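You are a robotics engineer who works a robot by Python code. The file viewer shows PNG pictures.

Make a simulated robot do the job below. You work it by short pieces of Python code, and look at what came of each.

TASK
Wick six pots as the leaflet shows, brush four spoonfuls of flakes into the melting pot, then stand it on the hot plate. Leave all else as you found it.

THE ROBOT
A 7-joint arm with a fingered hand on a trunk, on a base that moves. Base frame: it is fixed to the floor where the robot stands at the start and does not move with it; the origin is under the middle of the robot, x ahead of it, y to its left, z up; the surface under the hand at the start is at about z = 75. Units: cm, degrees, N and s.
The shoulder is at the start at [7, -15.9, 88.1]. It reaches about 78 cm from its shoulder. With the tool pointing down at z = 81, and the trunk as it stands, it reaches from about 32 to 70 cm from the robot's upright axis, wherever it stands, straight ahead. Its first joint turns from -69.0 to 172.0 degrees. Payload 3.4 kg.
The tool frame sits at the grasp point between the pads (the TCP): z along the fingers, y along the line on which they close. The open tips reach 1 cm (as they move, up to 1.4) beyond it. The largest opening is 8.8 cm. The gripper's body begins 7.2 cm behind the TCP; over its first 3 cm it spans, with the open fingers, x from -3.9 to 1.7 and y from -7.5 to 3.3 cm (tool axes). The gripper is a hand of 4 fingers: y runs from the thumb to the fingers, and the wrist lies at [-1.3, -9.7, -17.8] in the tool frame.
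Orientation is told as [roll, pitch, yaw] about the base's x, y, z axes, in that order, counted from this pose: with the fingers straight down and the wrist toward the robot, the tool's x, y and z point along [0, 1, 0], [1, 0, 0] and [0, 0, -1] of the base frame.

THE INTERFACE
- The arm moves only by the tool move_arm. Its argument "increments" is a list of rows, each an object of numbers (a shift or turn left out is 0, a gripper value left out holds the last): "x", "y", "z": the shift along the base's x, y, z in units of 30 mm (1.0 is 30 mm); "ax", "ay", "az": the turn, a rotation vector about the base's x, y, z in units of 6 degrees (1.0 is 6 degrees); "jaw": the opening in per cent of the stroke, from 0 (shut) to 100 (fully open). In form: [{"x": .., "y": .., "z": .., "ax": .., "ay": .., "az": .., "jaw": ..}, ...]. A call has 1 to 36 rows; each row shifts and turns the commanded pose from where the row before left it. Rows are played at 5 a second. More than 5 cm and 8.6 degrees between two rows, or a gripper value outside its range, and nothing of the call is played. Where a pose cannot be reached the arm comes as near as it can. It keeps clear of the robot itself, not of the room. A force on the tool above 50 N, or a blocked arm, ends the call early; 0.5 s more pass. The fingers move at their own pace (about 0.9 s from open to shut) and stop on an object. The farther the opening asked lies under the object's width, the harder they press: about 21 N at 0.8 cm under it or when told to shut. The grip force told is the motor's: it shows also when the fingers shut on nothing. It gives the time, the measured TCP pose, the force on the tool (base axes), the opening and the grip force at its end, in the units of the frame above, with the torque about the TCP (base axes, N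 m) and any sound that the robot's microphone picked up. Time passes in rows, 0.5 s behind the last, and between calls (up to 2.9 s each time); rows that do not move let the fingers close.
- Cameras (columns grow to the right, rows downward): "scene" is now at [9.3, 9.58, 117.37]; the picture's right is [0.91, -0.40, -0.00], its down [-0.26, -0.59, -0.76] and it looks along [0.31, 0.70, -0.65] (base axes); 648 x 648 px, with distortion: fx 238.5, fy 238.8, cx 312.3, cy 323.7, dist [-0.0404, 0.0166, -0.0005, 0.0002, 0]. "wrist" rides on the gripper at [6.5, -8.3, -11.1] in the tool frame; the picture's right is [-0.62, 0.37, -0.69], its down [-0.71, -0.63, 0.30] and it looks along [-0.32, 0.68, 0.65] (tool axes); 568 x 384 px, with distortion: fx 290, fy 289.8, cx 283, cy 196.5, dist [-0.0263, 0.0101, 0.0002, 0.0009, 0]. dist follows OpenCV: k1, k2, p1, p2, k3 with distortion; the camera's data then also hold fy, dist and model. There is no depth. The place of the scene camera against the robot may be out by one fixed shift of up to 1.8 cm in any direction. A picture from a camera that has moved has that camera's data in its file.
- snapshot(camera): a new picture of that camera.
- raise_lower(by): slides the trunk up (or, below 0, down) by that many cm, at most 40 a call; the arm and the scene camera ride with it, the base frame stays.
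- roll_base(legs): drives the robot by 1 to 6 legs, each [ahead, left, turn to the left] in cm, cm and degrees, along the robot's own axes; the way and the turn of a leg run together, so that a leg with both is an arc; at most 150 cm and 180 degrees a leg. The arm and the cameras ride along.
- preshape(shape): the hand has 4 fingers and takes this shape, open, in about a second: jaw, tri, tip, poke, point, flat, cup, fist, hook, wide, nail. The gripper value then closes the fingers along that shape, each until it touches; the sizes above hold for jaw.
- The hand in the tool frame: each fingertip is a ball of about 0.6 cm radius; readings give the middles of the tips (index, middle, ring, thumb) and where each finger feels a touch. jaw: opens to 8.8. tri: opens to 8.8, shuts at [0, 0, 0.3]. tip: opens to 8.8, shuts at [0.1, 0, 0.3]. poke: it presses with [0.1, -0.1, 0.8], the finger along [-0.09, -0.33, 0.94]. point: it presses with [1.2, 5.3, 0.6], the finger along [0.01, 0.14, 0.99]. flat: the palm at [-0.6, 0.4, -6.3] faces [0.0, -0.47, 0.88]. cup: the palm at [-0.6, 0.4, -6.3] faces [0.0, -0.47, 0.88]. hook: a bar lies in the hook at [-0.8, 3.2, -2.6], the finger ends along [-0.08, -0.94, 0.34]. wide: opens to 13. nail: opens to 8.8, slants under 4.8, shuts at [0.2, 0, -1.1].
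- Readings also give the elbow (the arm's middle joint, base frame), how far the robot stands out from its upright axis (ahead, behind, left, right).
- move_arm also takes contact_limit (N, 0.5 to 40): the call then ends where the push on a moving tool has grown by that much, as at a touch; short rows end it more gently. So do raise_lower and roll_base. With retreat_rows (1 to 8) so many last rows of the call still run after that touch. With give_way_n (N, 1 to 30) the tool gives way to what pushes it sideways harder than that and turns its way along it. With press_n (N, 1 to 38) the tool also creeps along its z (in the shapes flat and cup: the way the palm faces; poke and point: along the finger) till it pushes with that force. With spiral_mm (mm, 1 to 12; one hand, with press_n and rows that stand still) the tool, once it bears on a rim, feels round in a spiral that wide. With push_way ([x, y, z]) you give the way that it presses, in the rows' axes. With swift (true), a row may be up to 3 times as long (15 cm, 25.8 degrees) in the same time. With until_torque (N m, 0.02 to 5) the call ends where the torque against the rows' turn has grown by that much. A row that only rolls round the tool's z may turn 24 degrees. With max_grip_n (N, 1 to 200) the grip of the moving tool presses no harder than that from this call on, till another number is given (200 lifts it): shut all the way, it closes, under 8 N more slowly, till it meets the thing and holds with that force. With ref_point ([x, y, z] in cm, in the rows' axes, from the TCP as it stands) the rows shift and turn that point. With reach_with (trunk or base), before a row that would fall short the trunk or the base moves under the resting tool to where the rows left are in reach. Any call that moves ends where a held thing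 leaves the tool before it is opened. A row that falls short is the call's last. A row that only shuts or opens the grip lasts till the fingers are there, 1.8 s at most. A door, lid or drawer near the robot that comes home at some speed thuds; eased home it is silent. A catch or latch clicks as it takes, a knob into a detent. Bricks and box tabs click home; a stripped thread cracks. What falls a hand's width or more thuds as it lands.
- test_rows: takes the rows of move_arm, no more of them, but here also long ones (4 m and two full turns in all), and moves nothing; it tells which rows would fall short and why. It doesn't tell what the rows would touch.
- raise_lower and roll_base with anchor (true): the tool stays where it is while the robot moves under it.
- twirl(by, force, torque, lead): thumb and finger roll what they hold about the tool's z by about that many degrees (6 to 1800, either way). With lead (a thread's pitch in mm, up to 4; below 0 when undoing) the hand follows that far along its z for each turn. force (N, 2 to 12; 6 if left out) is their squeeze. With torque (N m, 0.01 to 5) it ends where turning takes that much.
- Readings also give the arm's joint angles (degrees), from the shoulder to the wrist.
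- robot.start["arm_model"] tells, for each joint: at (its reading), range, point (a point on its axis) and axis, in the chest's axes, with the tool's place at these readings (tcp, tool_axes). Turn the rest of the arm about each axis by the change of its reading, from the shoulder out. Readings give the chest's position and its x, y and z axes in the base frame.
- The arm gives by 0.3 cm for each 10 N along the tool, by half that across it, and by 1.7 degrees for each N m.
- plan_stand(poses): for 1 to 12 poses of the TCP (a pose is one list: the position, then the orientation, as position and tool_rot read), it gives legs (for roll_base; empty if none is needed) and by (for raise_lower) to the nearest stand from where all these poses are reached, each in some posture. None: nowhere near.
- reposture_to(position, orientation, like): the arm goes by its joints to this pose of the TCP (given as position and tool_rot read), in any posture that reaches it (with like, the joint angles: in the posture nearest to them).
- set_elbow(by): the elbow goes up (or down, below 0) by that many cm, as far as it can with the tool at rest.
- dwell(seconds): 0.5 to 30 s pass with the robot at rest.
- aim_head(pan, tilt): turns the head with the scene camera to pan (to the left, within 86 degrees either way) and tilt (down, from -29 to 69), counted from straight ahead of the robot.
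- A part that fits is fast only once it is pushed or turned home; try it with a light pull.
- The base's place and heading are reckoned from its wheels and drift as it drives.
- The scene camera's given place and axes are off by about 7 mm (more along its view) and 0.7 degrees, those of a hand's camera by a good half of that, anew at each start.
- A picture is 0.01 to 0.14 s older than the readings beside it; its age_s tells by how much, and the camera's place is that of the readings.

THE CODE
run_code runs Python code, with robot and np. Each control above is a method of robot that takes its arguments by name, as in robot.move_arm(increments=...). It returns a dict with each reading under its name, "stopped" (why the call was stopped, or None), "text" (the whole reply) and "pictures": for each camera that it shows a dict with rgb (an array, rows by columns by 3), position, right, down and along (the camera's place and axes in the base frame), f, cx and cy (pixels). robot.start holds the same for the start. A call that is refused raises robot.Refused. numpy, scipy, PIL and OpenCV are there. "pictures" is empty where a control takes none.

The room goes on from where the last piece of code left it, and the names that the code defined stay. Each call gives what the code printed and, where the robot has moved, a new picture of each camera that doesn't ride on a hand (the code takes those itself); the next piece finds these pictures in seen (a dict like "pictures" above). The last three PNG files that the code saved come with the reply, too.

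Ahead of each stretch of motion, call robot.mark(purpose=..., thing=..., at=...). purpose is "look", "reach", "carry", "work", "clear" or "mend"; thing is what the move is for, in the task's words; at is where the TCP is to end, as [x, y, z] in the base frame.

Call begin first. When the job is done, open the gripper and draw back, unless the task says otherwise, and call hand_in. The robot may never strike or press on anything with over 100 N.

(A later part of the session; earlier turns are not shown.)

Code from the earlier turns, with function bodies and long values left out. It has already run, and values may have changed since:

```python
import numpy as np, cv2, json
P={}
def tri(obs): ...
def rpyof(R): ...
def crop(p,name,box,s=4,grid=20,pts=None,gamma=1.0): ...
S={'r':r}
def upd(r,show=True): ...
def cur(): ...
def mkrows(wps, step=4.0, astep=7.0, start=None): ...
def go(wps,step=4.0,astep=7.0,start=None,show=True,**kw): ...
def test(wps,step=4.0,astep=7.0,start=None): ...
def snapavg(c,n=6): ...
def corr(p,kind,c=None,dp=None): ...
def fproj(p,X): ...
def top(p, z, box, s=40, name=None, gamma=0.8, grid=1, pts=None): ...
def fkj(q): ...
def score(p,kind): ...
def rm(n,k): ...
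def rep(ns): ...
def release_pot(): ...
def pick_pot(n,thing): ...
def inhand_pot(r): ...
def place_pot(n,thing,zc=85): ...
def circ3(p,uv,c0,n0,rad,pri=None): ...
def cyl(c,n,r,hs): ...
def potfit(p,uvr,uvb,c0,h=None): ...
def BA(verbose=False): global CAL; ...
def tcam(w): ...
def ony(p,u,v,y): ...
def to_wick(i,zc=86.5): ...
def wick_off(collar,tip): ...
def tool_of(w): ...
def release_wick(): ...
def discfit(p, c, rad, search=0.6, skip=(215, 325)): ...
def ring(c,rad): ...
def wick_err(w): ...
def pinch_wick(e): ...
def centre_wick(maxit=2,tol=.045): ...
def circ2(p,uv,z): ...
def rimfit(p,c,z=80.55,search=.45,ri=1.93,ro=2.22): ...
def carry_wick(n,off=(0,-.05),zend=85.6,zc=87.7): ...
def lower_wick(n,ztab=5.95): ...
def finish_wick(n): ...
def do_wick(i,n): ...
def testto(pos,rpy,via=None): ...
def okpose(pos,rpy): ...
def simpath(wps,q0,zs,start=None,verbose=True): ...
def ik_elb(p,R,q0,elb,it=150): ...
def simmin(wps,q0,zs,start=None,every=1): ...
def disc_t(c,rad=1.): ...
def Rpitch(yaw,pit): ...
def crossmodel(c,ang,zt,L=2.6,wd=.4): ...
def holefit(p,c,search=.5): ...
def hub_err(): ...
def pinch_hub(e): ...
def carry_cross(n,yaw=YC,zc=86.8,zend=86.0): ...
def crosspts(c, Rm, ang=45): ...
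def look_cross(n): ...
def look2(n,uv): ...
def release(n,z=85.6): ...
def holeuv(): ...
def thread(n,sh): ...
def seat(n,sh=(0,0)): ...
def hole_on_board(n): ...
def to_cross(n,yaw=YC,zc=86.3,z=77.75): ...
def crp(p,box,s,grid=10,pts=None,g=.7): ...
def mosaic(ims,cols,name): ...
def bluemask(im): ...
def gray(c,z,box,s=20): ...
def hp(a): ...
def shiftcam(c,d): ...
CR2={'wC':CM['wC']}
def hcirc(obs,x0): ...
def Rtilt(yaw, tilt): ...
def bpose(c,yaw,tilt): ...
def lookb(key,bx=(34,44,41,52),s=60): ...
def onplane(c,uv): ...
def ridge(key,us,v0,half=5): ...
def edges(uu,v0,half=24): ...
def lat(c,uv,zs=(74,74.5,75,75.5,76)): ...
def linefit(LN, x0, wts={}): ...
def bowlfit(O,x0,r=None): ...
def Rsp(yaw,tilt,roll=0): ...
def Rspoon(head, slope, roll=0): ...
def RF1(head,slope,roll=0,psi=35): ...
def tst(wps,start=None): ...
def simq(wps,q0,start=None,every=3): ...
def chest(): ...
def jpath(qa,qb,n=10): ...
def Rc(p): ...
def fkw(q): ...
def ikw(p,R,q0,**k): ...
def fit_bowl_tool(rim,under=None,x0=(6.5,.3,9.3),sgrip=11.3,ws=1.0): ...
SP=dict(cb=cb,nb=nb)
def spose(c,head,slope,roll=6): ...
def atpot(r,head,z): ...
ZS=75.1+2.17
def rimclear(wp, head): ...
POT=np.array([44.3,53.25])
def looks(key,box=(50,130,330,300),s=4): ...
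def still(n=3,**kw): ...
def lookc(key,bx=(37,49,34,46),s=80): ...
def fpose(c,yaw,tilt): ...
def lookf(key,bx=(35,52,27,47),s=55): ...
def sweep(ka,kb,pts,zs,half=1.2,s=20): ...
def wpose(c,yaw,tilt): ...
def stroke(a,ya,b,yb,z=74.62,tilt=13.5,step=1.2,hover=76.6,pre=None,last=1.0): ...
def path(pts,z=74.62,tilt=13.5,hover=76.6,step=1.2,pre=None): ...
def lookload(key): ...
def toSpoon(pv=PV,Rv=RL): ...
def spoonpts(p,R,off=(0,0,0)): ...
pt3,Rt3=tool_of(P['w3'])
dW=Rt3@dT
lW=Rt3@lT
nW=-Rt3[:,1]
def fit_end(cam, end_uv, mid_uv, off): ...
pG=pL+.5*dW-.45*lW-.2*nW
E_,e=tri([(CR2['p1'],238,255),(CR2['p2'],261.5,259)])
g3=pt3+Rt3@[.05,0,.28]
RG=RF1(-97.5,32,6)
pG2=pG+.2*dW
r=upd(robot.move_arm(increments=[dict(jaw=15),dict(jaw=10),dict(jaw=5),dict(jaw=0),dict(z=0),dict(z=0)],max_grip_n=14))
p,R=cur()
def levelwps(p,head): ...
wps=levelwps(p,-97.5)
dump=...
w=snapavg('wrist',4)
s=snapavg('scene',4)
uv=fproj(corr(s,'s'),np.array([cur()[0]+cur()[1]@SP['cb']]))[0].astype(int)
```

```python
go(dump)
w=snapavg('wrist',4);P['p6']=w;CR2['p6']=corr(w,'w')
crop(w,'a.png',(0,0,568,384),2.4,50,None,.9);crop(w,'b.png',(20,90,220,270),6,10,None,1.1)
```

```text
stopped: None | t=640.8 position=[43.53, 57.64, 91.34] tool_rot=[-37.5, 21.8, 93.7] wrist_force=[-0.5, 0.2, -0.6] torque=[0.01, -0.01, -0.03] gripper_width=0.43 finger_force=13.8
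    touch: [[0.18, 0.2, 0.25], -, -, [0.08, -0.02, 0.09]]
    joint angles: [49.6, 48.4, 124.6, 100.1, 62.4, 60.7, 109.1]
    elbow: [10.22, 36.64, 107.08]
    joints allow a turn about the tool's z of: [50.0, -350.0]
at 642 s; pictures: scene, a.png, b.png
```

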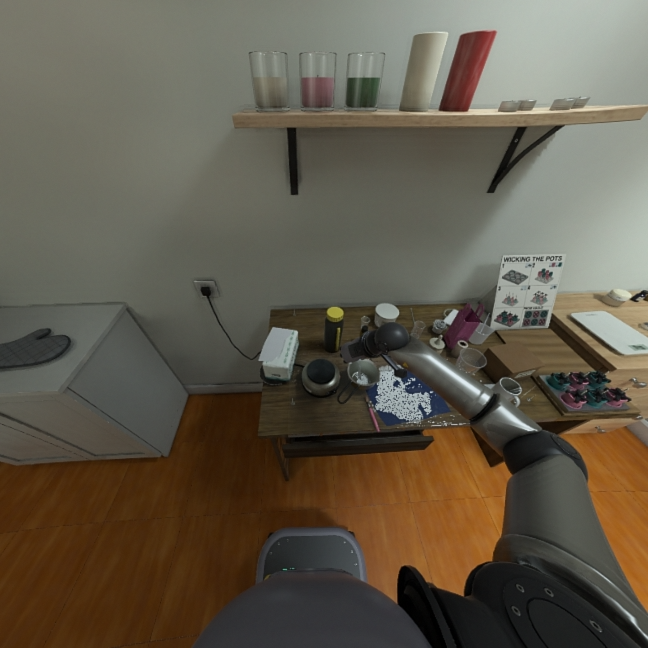

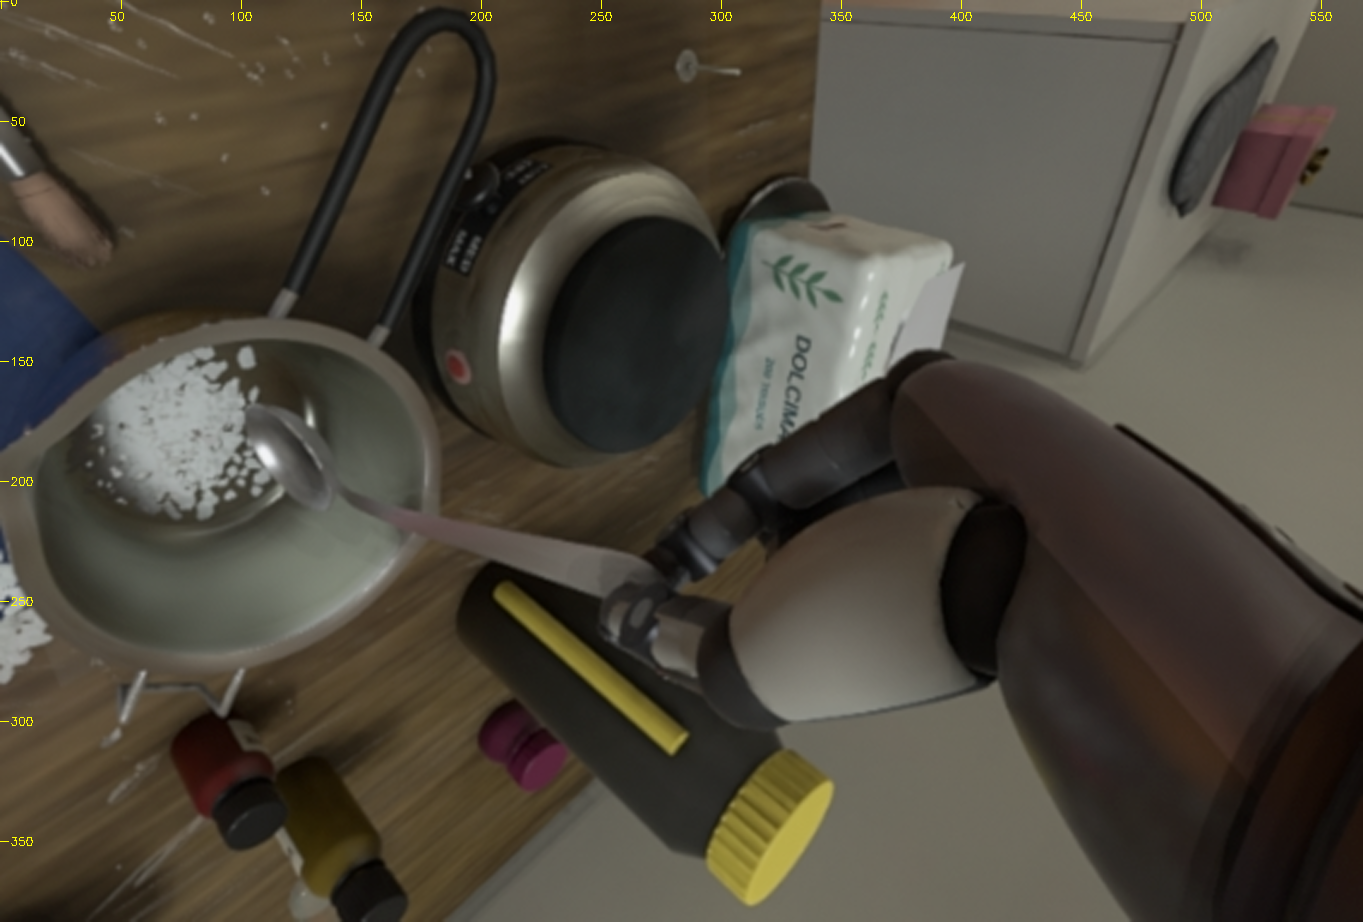

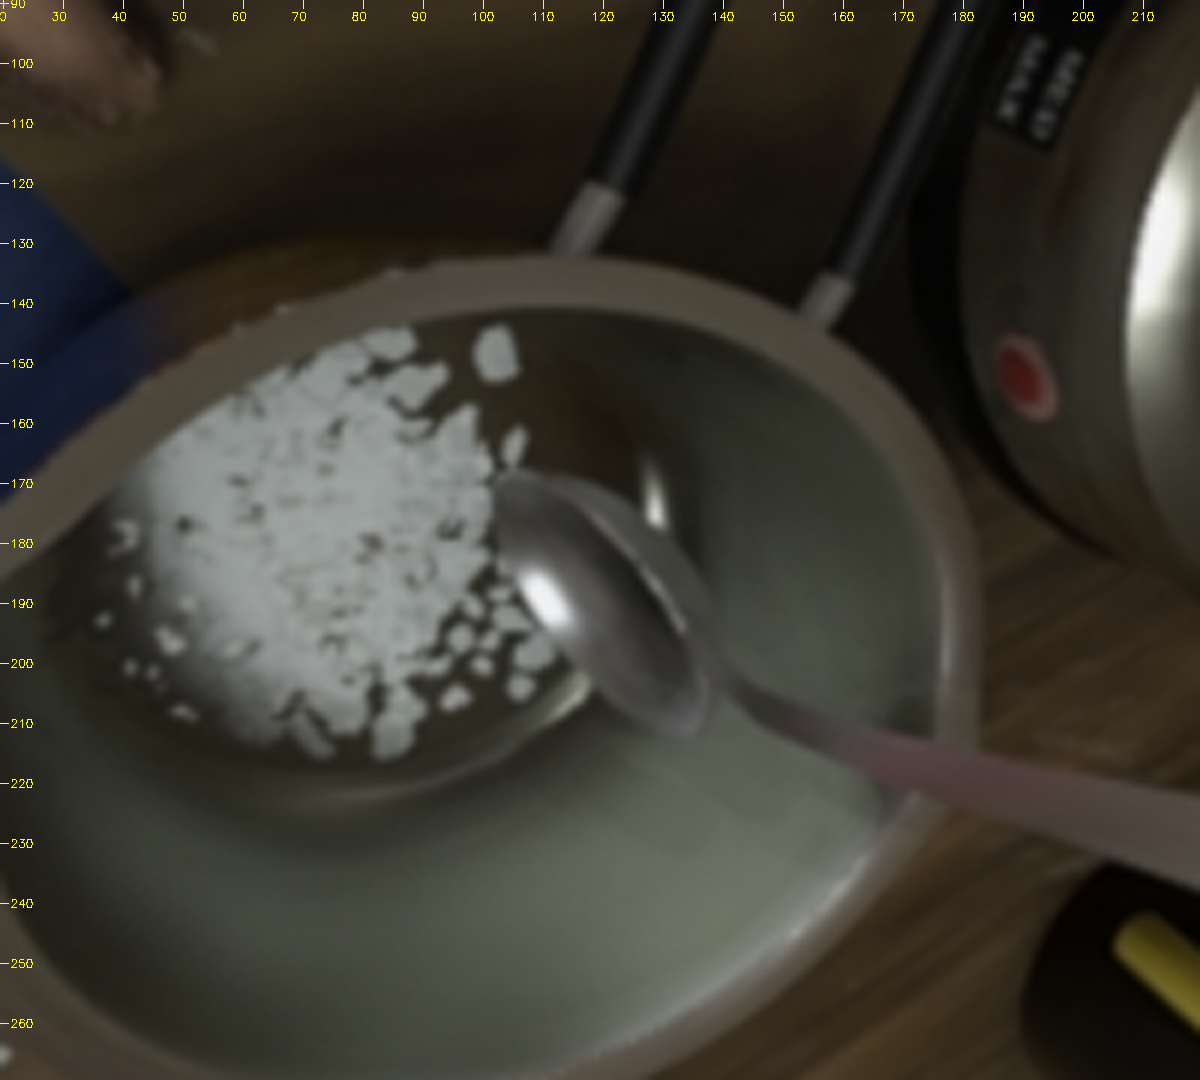

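```python
s=snapavg('scene',6);P['s2b']=s;cs_=corr(s,'s')
top(cs_,75.2,(26,54,24,58),30,'a.png',.9,grid=2)
top(CR2['k2'],75.2,(26,54,24,58),30,'b.png',.9,grid=2)
top(CR2['p5'],75.2,(26,54,24,58),30,'c.png',.9,grid=2)
for head in(-110,-96):
  for r_,sl in((11.6,33.5),(12,31.6),(12.4,30),(12.8,28.6),(13.2,27.2)):
    wp=spose(atpot(r_,head,ZS-.1),head,sl);R_=wp['R'];H=np.array(wp['p'])+np.array([[0,1.5,.3],[0,3.6,-3.3],[-.8,3.5,-6],[-2.2,3.3,-7],[.3,2.3,-9]])@R_.T
    print(head,r_,sl,rimclear(wp,head),np.round(wp['p'],1),[(round(float(np.linalg.norm(h[:2]-POT)),1),round(float(h[2]),1)) for h in H])
```

```text
-110 11.6 33.5 (np.float64(0.33), np.float64(7.3)) [43.9 51.7 83.2] [(1.1, 81.9), (3.0, 81.6), (5.4, 83.1), (6.4, 84.2), (7.8, 84.8)]
-110 12 31.6 (np.float64(0.25), np.float64(7.6)) [43.9 51.5 82.9] [(1.3, 81.5), (2.8, 81.1), (5.3, 82.5), (6.2, 83.6), (7.7, 84.2)]
-110 12.4 30 (np.float64(0.21), np.float64(7.9)) [43.8 51.3 82.6] [(1.6, 81.2), (2.6, 80.7), (5.0, 82.0), (6.0, 83.1), (7.5, 83.7)]
-110 12.8 28.6 (np.float64(0.18), np.float64(8.3)) [43.7 51.  82.4] [(1.9, 81.0), (2.3, 80.3), (4.8, 81.6), (5.8, 82.6), (7.3, 83.3)]
-110 13.2 27.2 (np.float64(0.14), np.float64(8.6)) [43.6 50.8 82.1] [(2.2, 80.7), (2.0, 80.0), (4.5, 81.2), (5.5, 82.2), (7.1, 82.9)]
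-96 11.6 33.5 (np.float64(0.33), np.float64(7.3)) [44.3 51.6 83.2] [(1.1, 81.9), (3.0, 81.6), (5.4, 83.1), (6.4, 84.2), (7.8, 84.8)]
-96 12 31.6 (np.float64(0.25), np.float64(7.6)) [44.3 51.4 82.9] [(1.3, 81.5), (2.8, 81.1), (5.3, 82.5), (6.2, 83.6), (7.7, 84.2)]
-96 12.4 30 (np.float64(0.21), np.float64(7.9)) [44.3 51.2 82.6] [(1.6, 81.2), (2.6, 80.7), (5.0, 82.0), (6.0, 83.1), (7.5, 83.7)]
-96 12.8 28.6 (np.float64(0.18), np.float64(8.3)) [44.2 50.9 82.4] [(1.9, 81.0), (2.3, 80.3), (4.8, 81.6), (5.8, 82.6), (7.3, 83.3)]
-96 13.2 27.2 (np.float64(0.14), np.float64(8.6)) [44.2 50.7 82.1] [(2.2, 80.7), (2.0, 80.0), (4.5, 81.2), (5.5, 82.2), (7.1, 82.9)]
at 645 s; pictures: a.png, b.png, c.png
```

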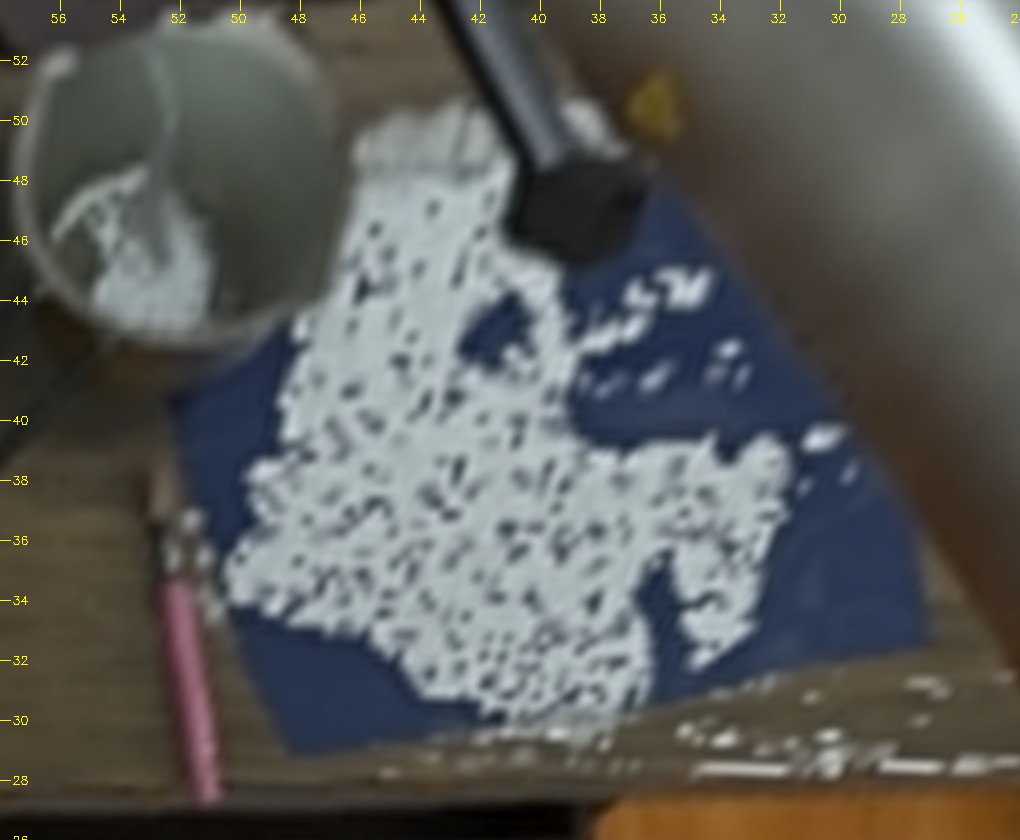

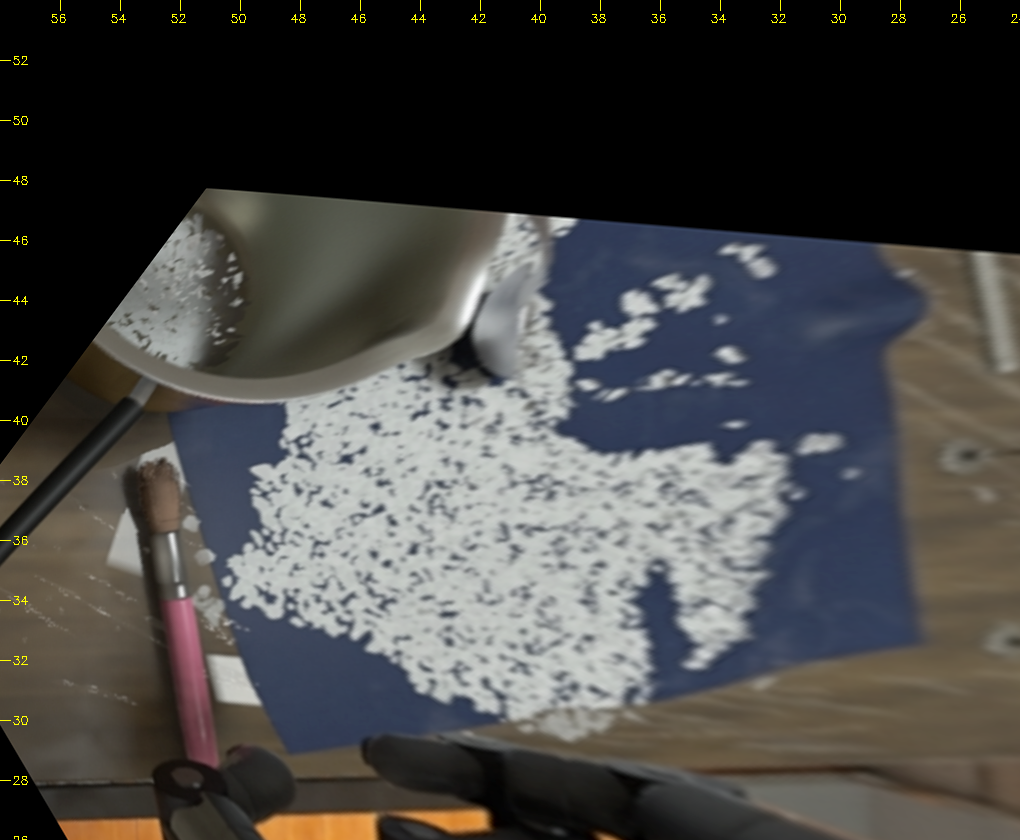

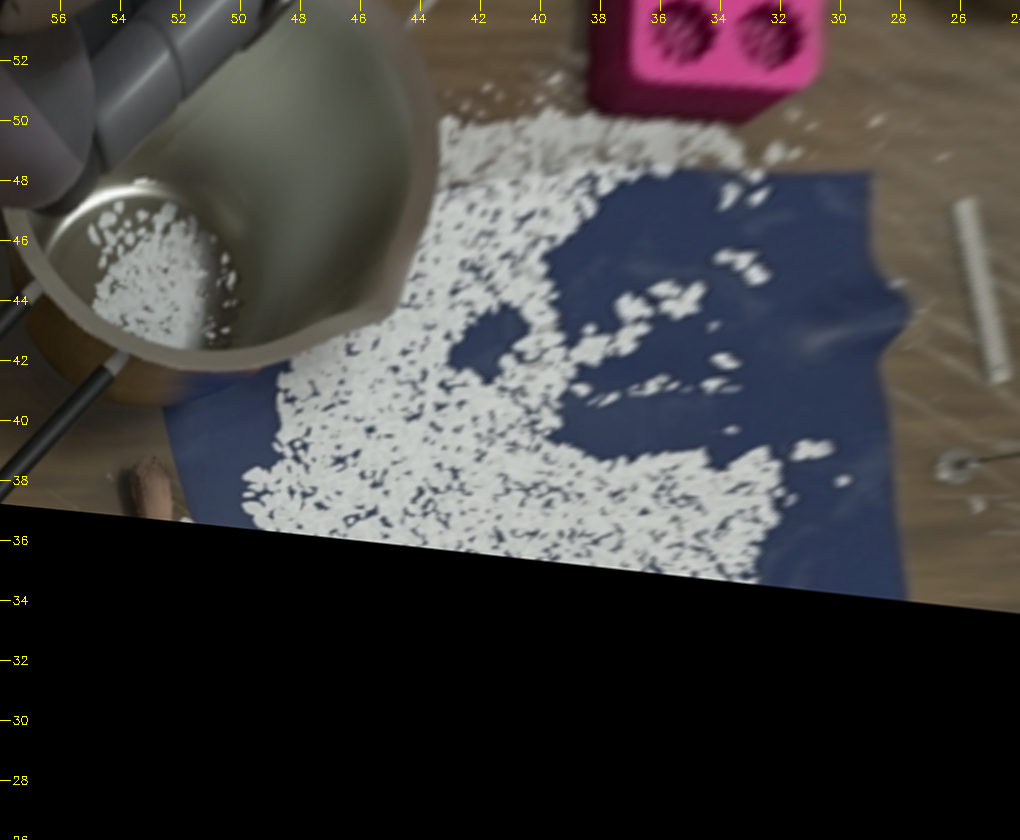

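```python
pts=[(POT[0],POT[1],5.27)]+[tuple(POT+5.27*np.array([np.cos(np.radians(a)),np.sin(np.radians(a))])) for a in(-90,-100,-110,-120,-130)]
ims=[top(CR2[k],80.7,(36,52,45,61),55,None,.8,grid=1,pts=pts) for k in('p1','p5')]
mosaic(ims,2,'a.png')
```

```text
at 645 s; pictures: a.png
```

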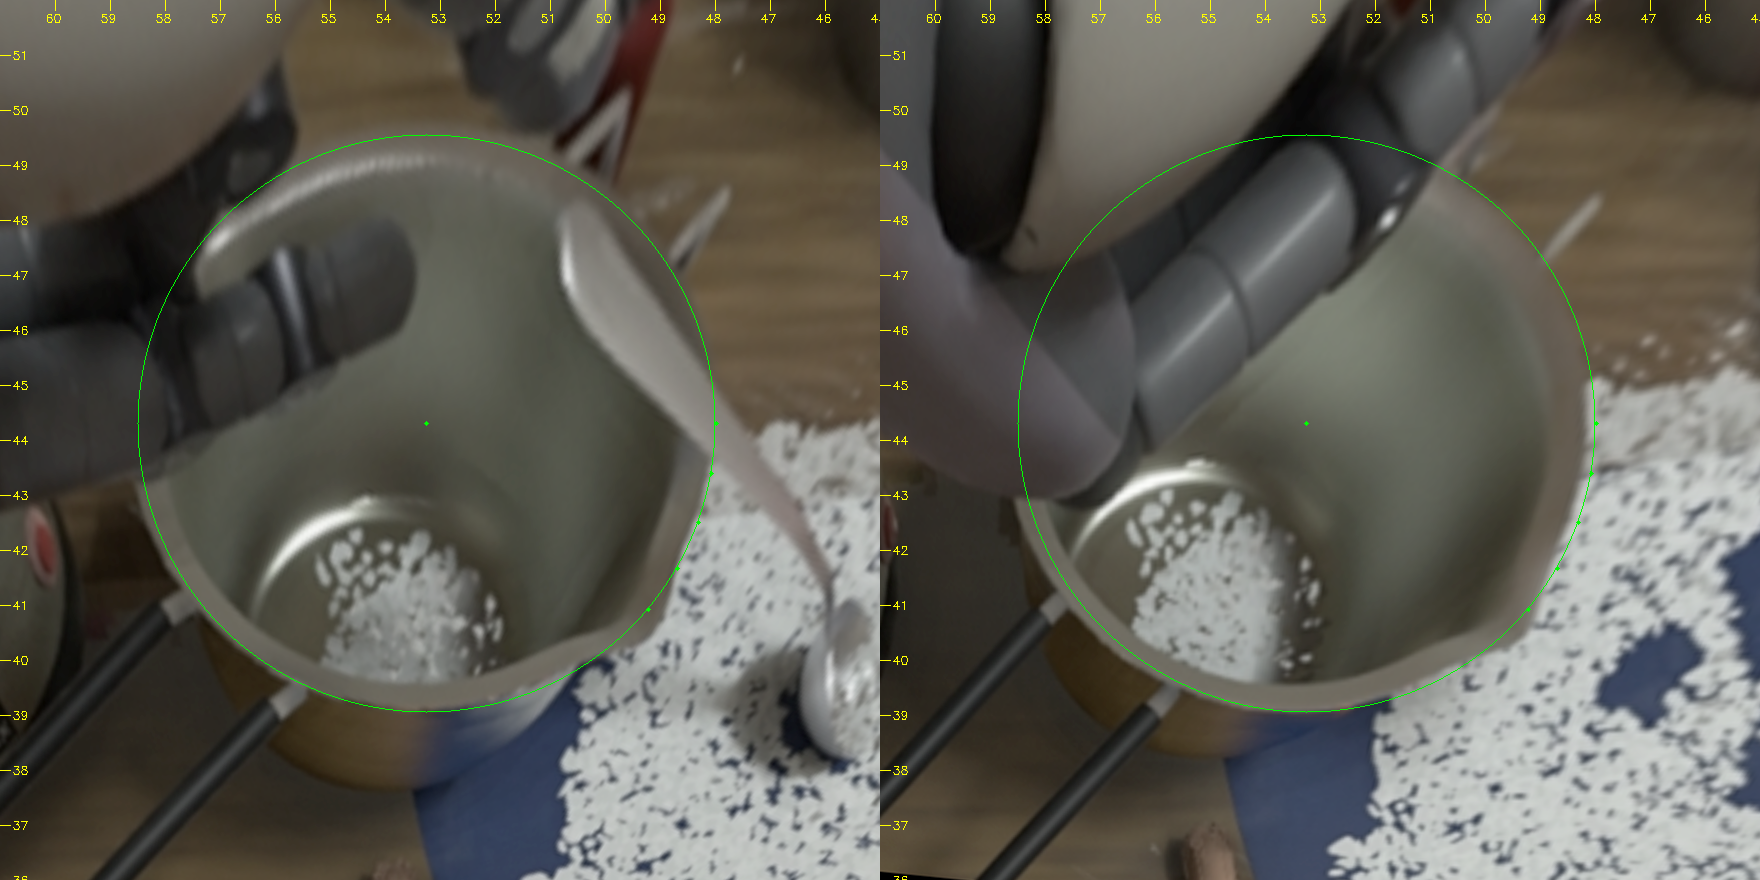

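```python
HD=-114
wps=[dict(**spose([44.3,52.5,84.6],-84,60),step=2),dict(**spose(atpot(6.5,-102,84.2),-102,46),step=3),dict(**spose(atpot(10.6,HD,ZS+2.2),HD,39),step=2.5)]
print(test(wps)['every row is in reach'])
robot.mark(purpose='carry',thing='spoon',at=[float(v) for v in spose(atpot(13,HD,ZS),HD,28)['p']])
go(wps)
w=snapavg('wrist',4);P['p7']=w;CR2['p7']=corr(w,'w')
crop(w,'a.png',(0,0,568,384),2.4,50,None,.9);crop(w,'b.png',(80,155,170,235),12,10,fproj(tcam(w),spoonpts([0,0,0],np.eye(3))),1.1)
```

```text
9 every row is in reach
fingertips at the last pose, as now bent (base frame): [[44.0, 52.2, 86.0], [43.4, 56.3, 89.3], [44.4, 56.7, 90.3], [43.8, 51.9, 86.7]]

stopped: None | t=650.8 position=[44.21, 52.16, 86.57] tool_rot=[-41.7, 50.8, 57.0] wrist_force=[0.0, -1.0, 0.3] torque=[0.0, -0.03, -0.01] gripper_width=0.43 finger_force=14.1
    touch: [[0.24, 0.06, 0.14], -, -, [0.11, 0.02, 0.16]]
    joint angles: [56.7, 32.5, 109.3, 83.3, 29.9, 86.0, 141.1]
    elbow: [15.58, 43.11, 106.16]
    joints allow a turn about the tool's z of: [50.0, -70.0]
at 651 s; pictures: scene, a.png, b.png
```

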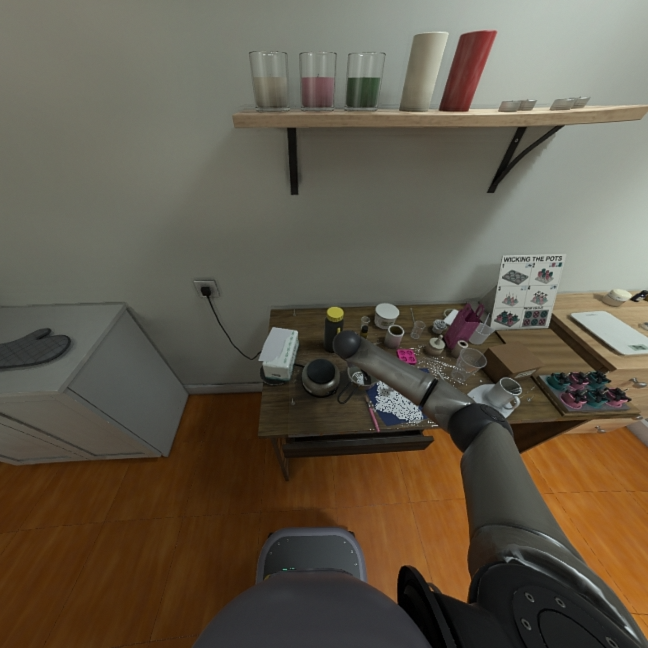

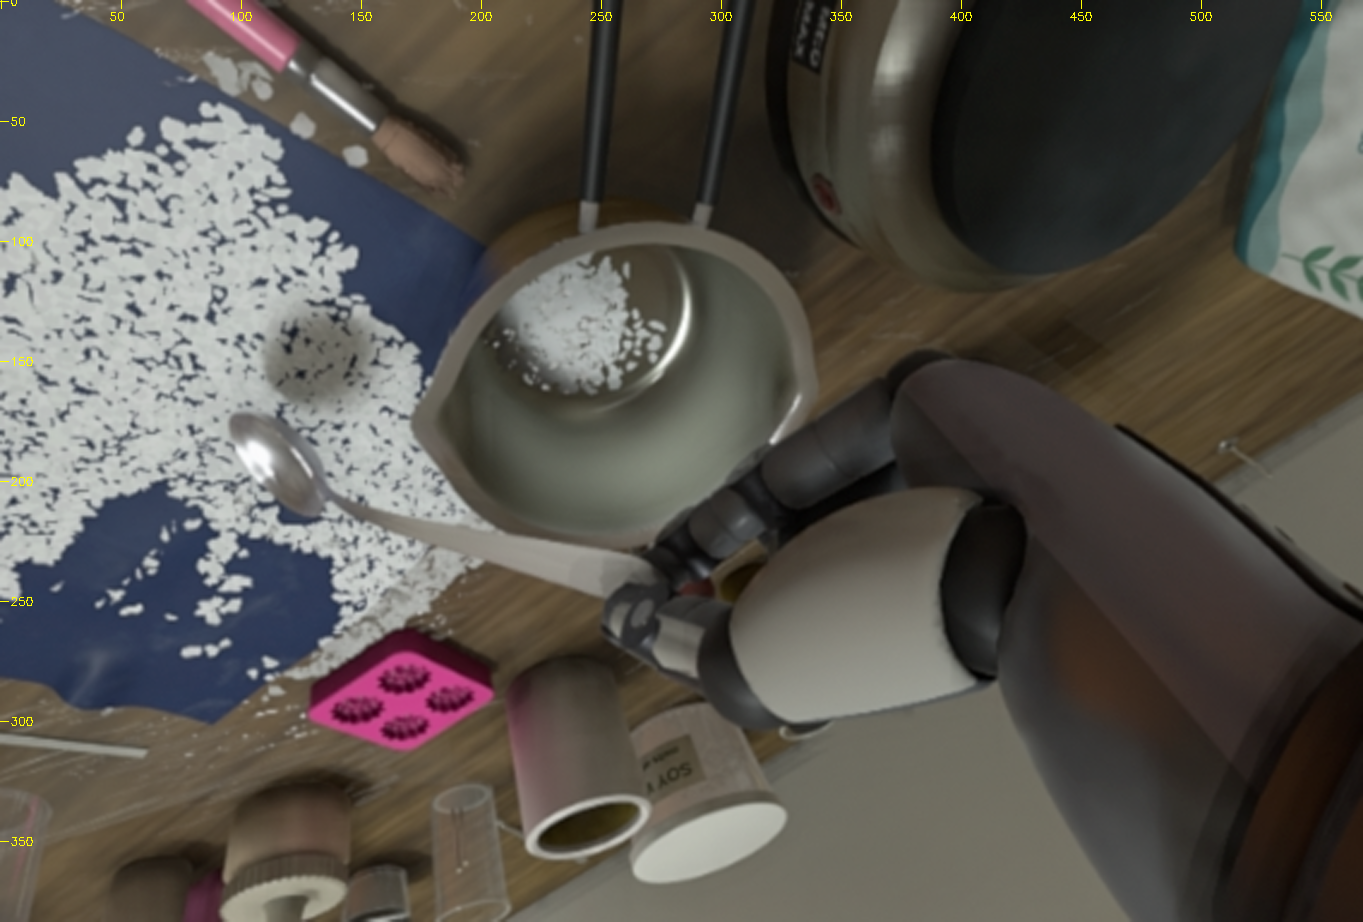

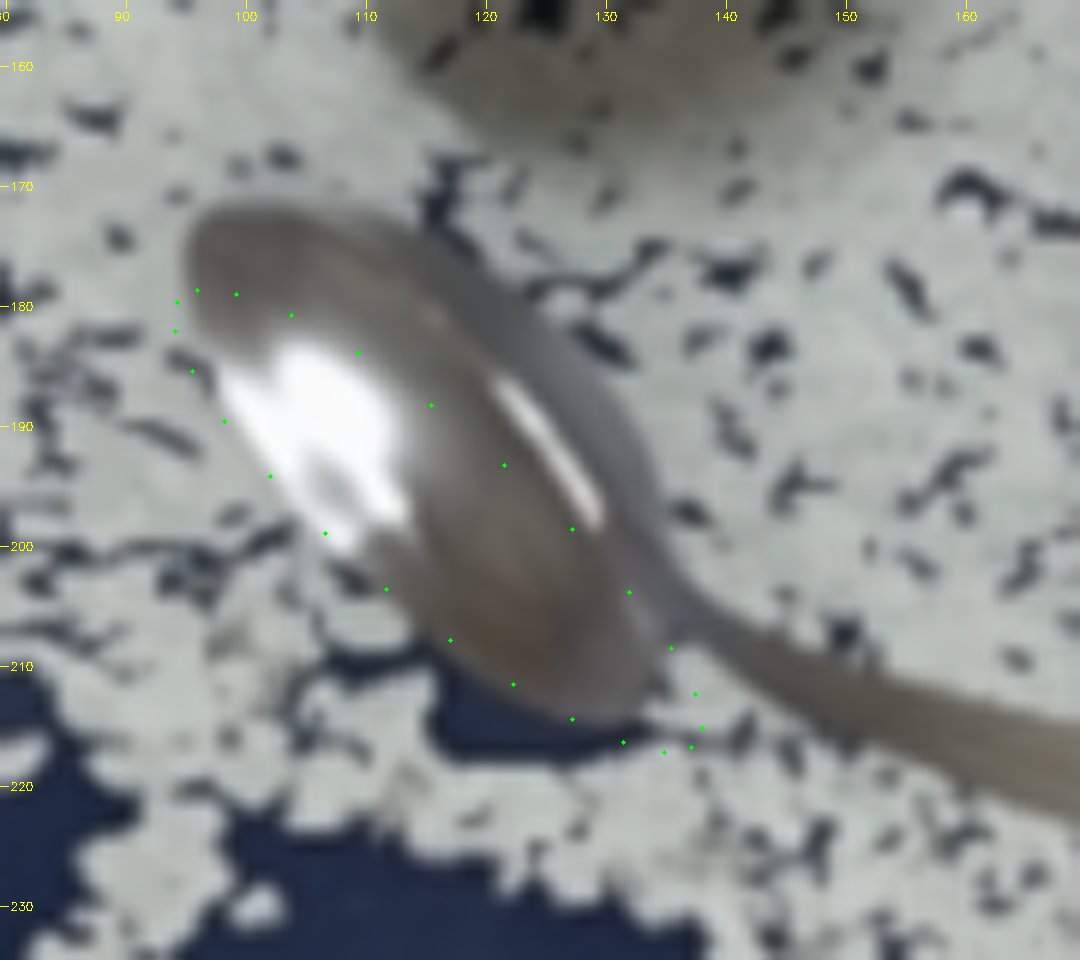

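```python
rim_=[(95,176),(97,172.2),(103,171.8),(110,175.3),(117,181.5),(122,186.7),(129,197.5),(133,206),(134.3,210),(132.5,214),(127,214.5),(120,210.7),(113,205),(106,198),(100,190),(96,183)]
cb_,nb_=fit_bowl_tool(rim_,sgrip=11.3)
p,R=cur();n_=R@nb_;Ms=Rspoon(HD,0,0);print('normal in heading frame',Ms.T@n_, 'tilt',np.degrees(np.arctan2((Ms.T@n_)[0],n_[2])),'roll',np.degrees(np.arcsin((Ms.T@n_)[1])))
n0=R@SP['nb'];print(Ms.T@n0)
print(S['r']['fingertips'])
```

```text
centre [7.15 0.85 9.15] normal [ 0.12 -0.99  0.07] rms 0.36704086603729225 dist 11.410451546463635
normal in heading frame [ 0.71 -0.15  0.68] tilt 46.270255710530165 roll -8.8106048820564
[0.72 0.01 0.7 ]
[[0.19, 0.45, 0.13], [-0.74, -0.16, -4.95], [-2.11, -0.38, -5.52], [0.04, -0.42, 0.18]]
at 651 s; pictures: none, as the robot has not moved
```

```python
SP0=dict(SP);SP={'cb':cb_,'nb':nb_}
def Rbowl(head,tilt,roll=0):
    n=SP['nb']/np.linalg.norm(SP['nb']);d=SP['cb']-[.1,0,.2];d=d-n*(d@n);d/=np.linalg.norm(d)
    return Rspoon(head,tilt,roll)@np.column_stack([d,np.cross(n,d),n]).T
def bp(c,head,tilt,roll=0):
    R=Rbowl(head,tilt,roll);return dict(p=list(np.array(c)-R@(SP['cb']+SP['nb']*1.25)),R=R)
seq=[(10.6,46,.9),(10.7,45.5,-.05),(11.5,41,-.15),(12.3,37.2,-.2),(13,34.5,-.2)]
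for r_,tl,dz in seq:
    wp=bp(atpot(r_,HD,ZS+dz),HD,tl);R_=wp['R'];H=np.array(wp['p'])+np.array([[0,1.5,.3],[0,3.6,-3.3],[-.8,3.5,-6],[-2.2,3.3,-7],[.3,2.3,-9]])@R_.T
    print(r_,tl,rimclear(wp,HD),np.round(wp['p'],1),np.round(rpyof(R_)),[(round(float(np.linalg.norm(h[:2]-POT)),1),round(float(h[2]),1)) for h in H])
wps=[dict(**bp(atpot(r_,HD,ZS+dz),HD,tl),step=.6,astep=3) for r_,tl,dz in seq]
print(test(wps)['every row is in reach'])
```

```text
10.6 46 (np.float64(1.45), np.float64(6.5)) [43.8 52.2 85.2] [-35.  51.  70.] [(0.4, 83.9), (3.8, 84.1), (6.0, 85.8), (6.8, 87.0), (8.1, 87.9)]
10.7 45.5 (np.float64(0.49), np.float64(6.6)) [43.8 52.2 84.2] [-35.  52.  70.] [(0.4, 82.8), (3.8, 83.0), (6.0, 84.7), (6.8, 85.9), (8.1, 86.8)]
11.5 41 (np.float64(0.24), np.float64(7.1)) [43.7 51.9 83.3] [-34.  56.  71.] [(0.8, 81.9), (3.5, 81.8), (5.8, 83.4), (6.6, 84.4), (8.0, 85.4)]
12.3 37.2 (np.float64(0.06), np.float64(7.8)) [43.5 51.6 82.6] [-34.  60.  71.] [(1.3, 81.1), (3.1, 80.8), (5.4, 82.2), (6.3, 83.2), (7.9, 84.2)]
13 34.5 (np.float64(-0.05), np.float64(8.4)) [43.3 51.1 82.1] [-33.  63.  72.] [(1.9, 80.6), (2.8, 80.1), (5.1, 81.4), (5.9, 82.3), (7.6, 83.4)]
12 every row is in reach
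fingertips at the last pose, as now bent (base frame): [[43.1, 51.1, 81.5], [42.4, 55.5, 84.2], [43.5, 56.3, 85.0], [43.0, 50.9, 82.3]]
at 655 s; pictures: scene
```

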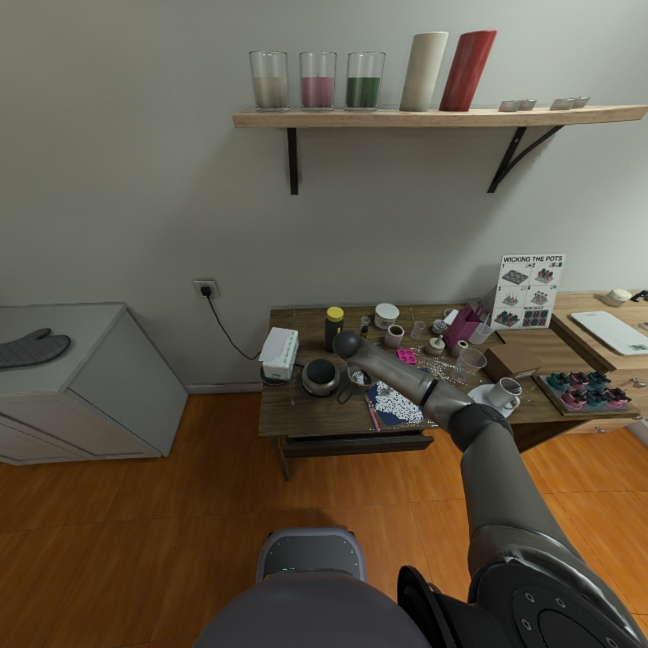

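```python
seq=[(10.6,46,.9),(10.7,46,-.05),(11.5,41.8,-.15),(12.3,38.5,-.2),(13,35.8,-.2)]
wps=[dict(**bp(atpot(r_,HD,ZS+dz),HD,tl),step=.6,astep=3) for r_,tl,dz in seq]
wps.append(dict(wps[-1],n=2))
go(wps)
w=snapavg('wrist',4);P['p8']=w;CR2['p8']=corr(w,'w')
crop(w,'a.png',(60,130,330,300),5,20,fproj(tcam(w),spoonpts([0,0,0],np.eye(3))[:24:2]),.9)
```

```text
stopped: None | t=660.5 position=[43.05, 51.08, 82.26] tool_rot=[-34.0, 61.7, 71.1] wrist_force=[0.3, 0.7, 0.0] torque=[-0.02, 0.01, 0.01] gripper_width=0.36 finger_force=14.2
    mean force: [0.05, -0.4, 0.89]
    touch: [[0.23, 0.1, 0.21], -, -, [0.1, -0.01, 0.07]]
    joint angles: [55.1, 29.7, 104.5, 76.8, 29.2, 85.1, 131.5]
    elbow: [15.53, 44.06, 104.64]
    joints allow a turn about the tool's z of: [60.0, -50.0]
at 661 s; pictures: scene, a.png
```

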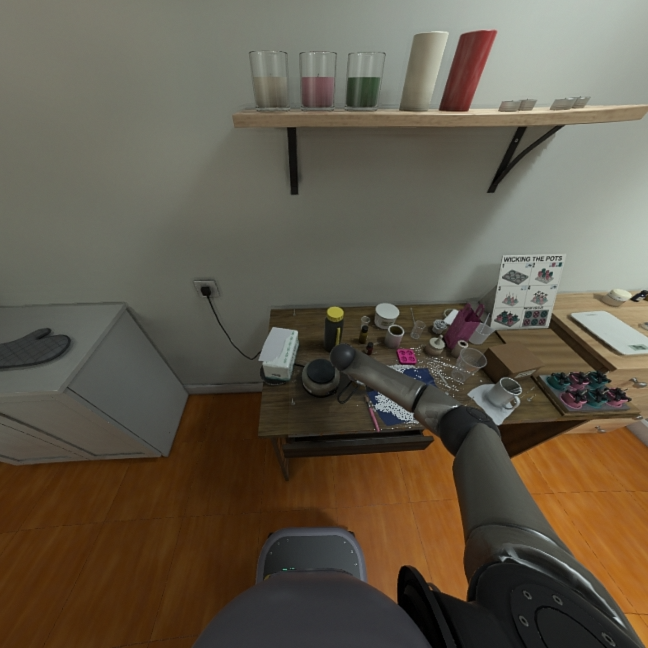

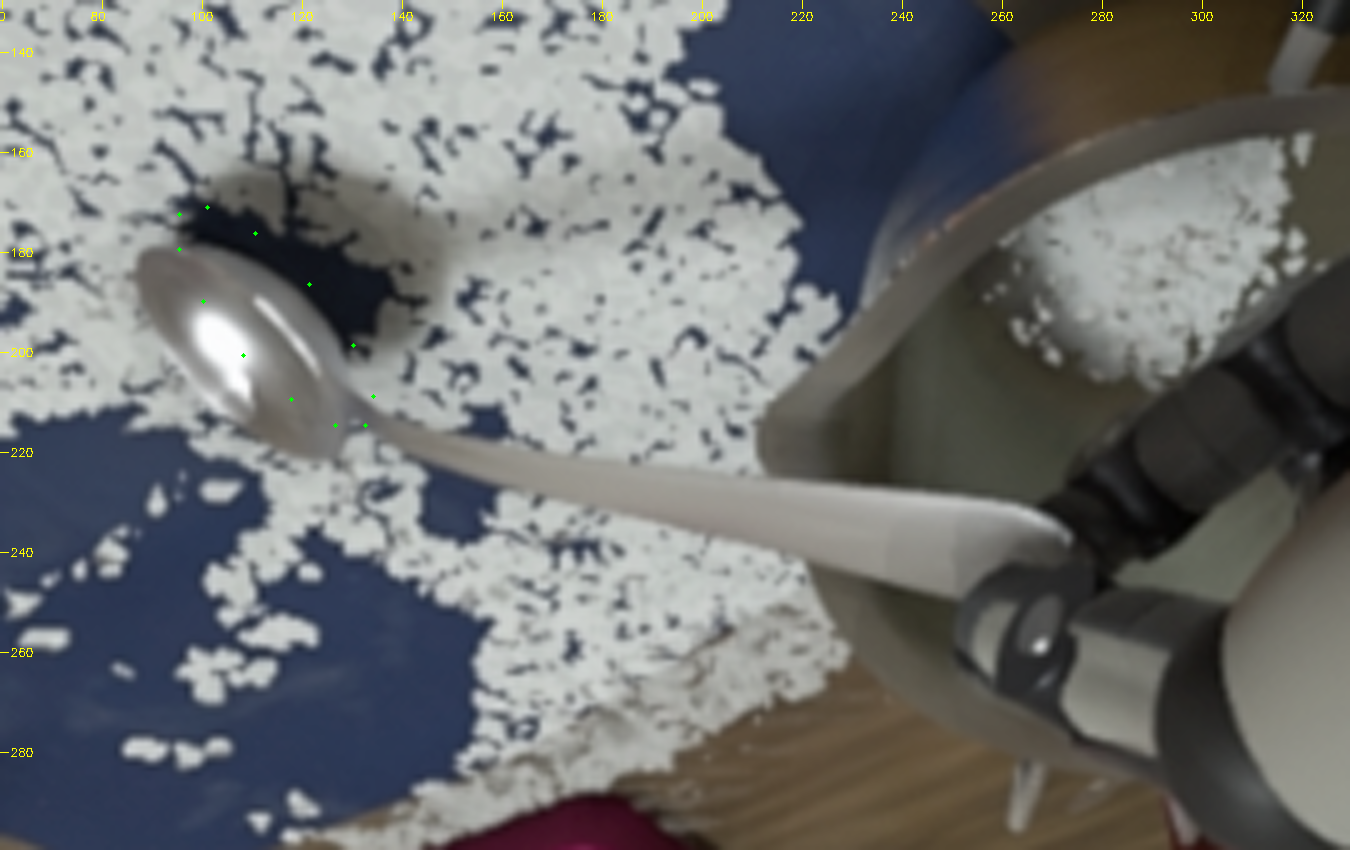

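```python
robot.mark(purpose='clear',thing='spoon',at=[40,56,90])
r=upd(robot.move_arm(increments=[dict(jaw=6),dict(jaw=12),dict(jaw=20),dict(z=0),dict(z=0)]))
w=snapavg('wrist',4);P['p9']=w;CR2['p9']=corr(w,'w')
LEAN=dict(p=cur()[0],R=cur()[1],q=np.array(r['joint angles']),pic='p9')
mosaic([crp(w,(70,160,310,280),6,10,None,.9),crp(P['w3'],(70,160,310,280),6,10,None,.9)],1,'a.png')
```

```text
stopped: None | t=663.2 position=[43.06, 51.08, 82.24] tool_rot=[-33.9, 61.5, 71.1] wrist_force=[-0.5, -0.4, -0.2] torque=[0.01, 0.0, -0.03] gripper_width=1.8 finger_force=0.1
    mean force: [-0.06, -0.04, 0.16]
    joint angles: [55.1, 29.7, 104.5, 76.8, 29.3, 85.0, 131.5]
    elbow: [15.54, 44.27, 104.76]
    joints allow a turn about the tool's z of: [60.0, -50.0]
at 664 s; pictures: scene, a.png
```

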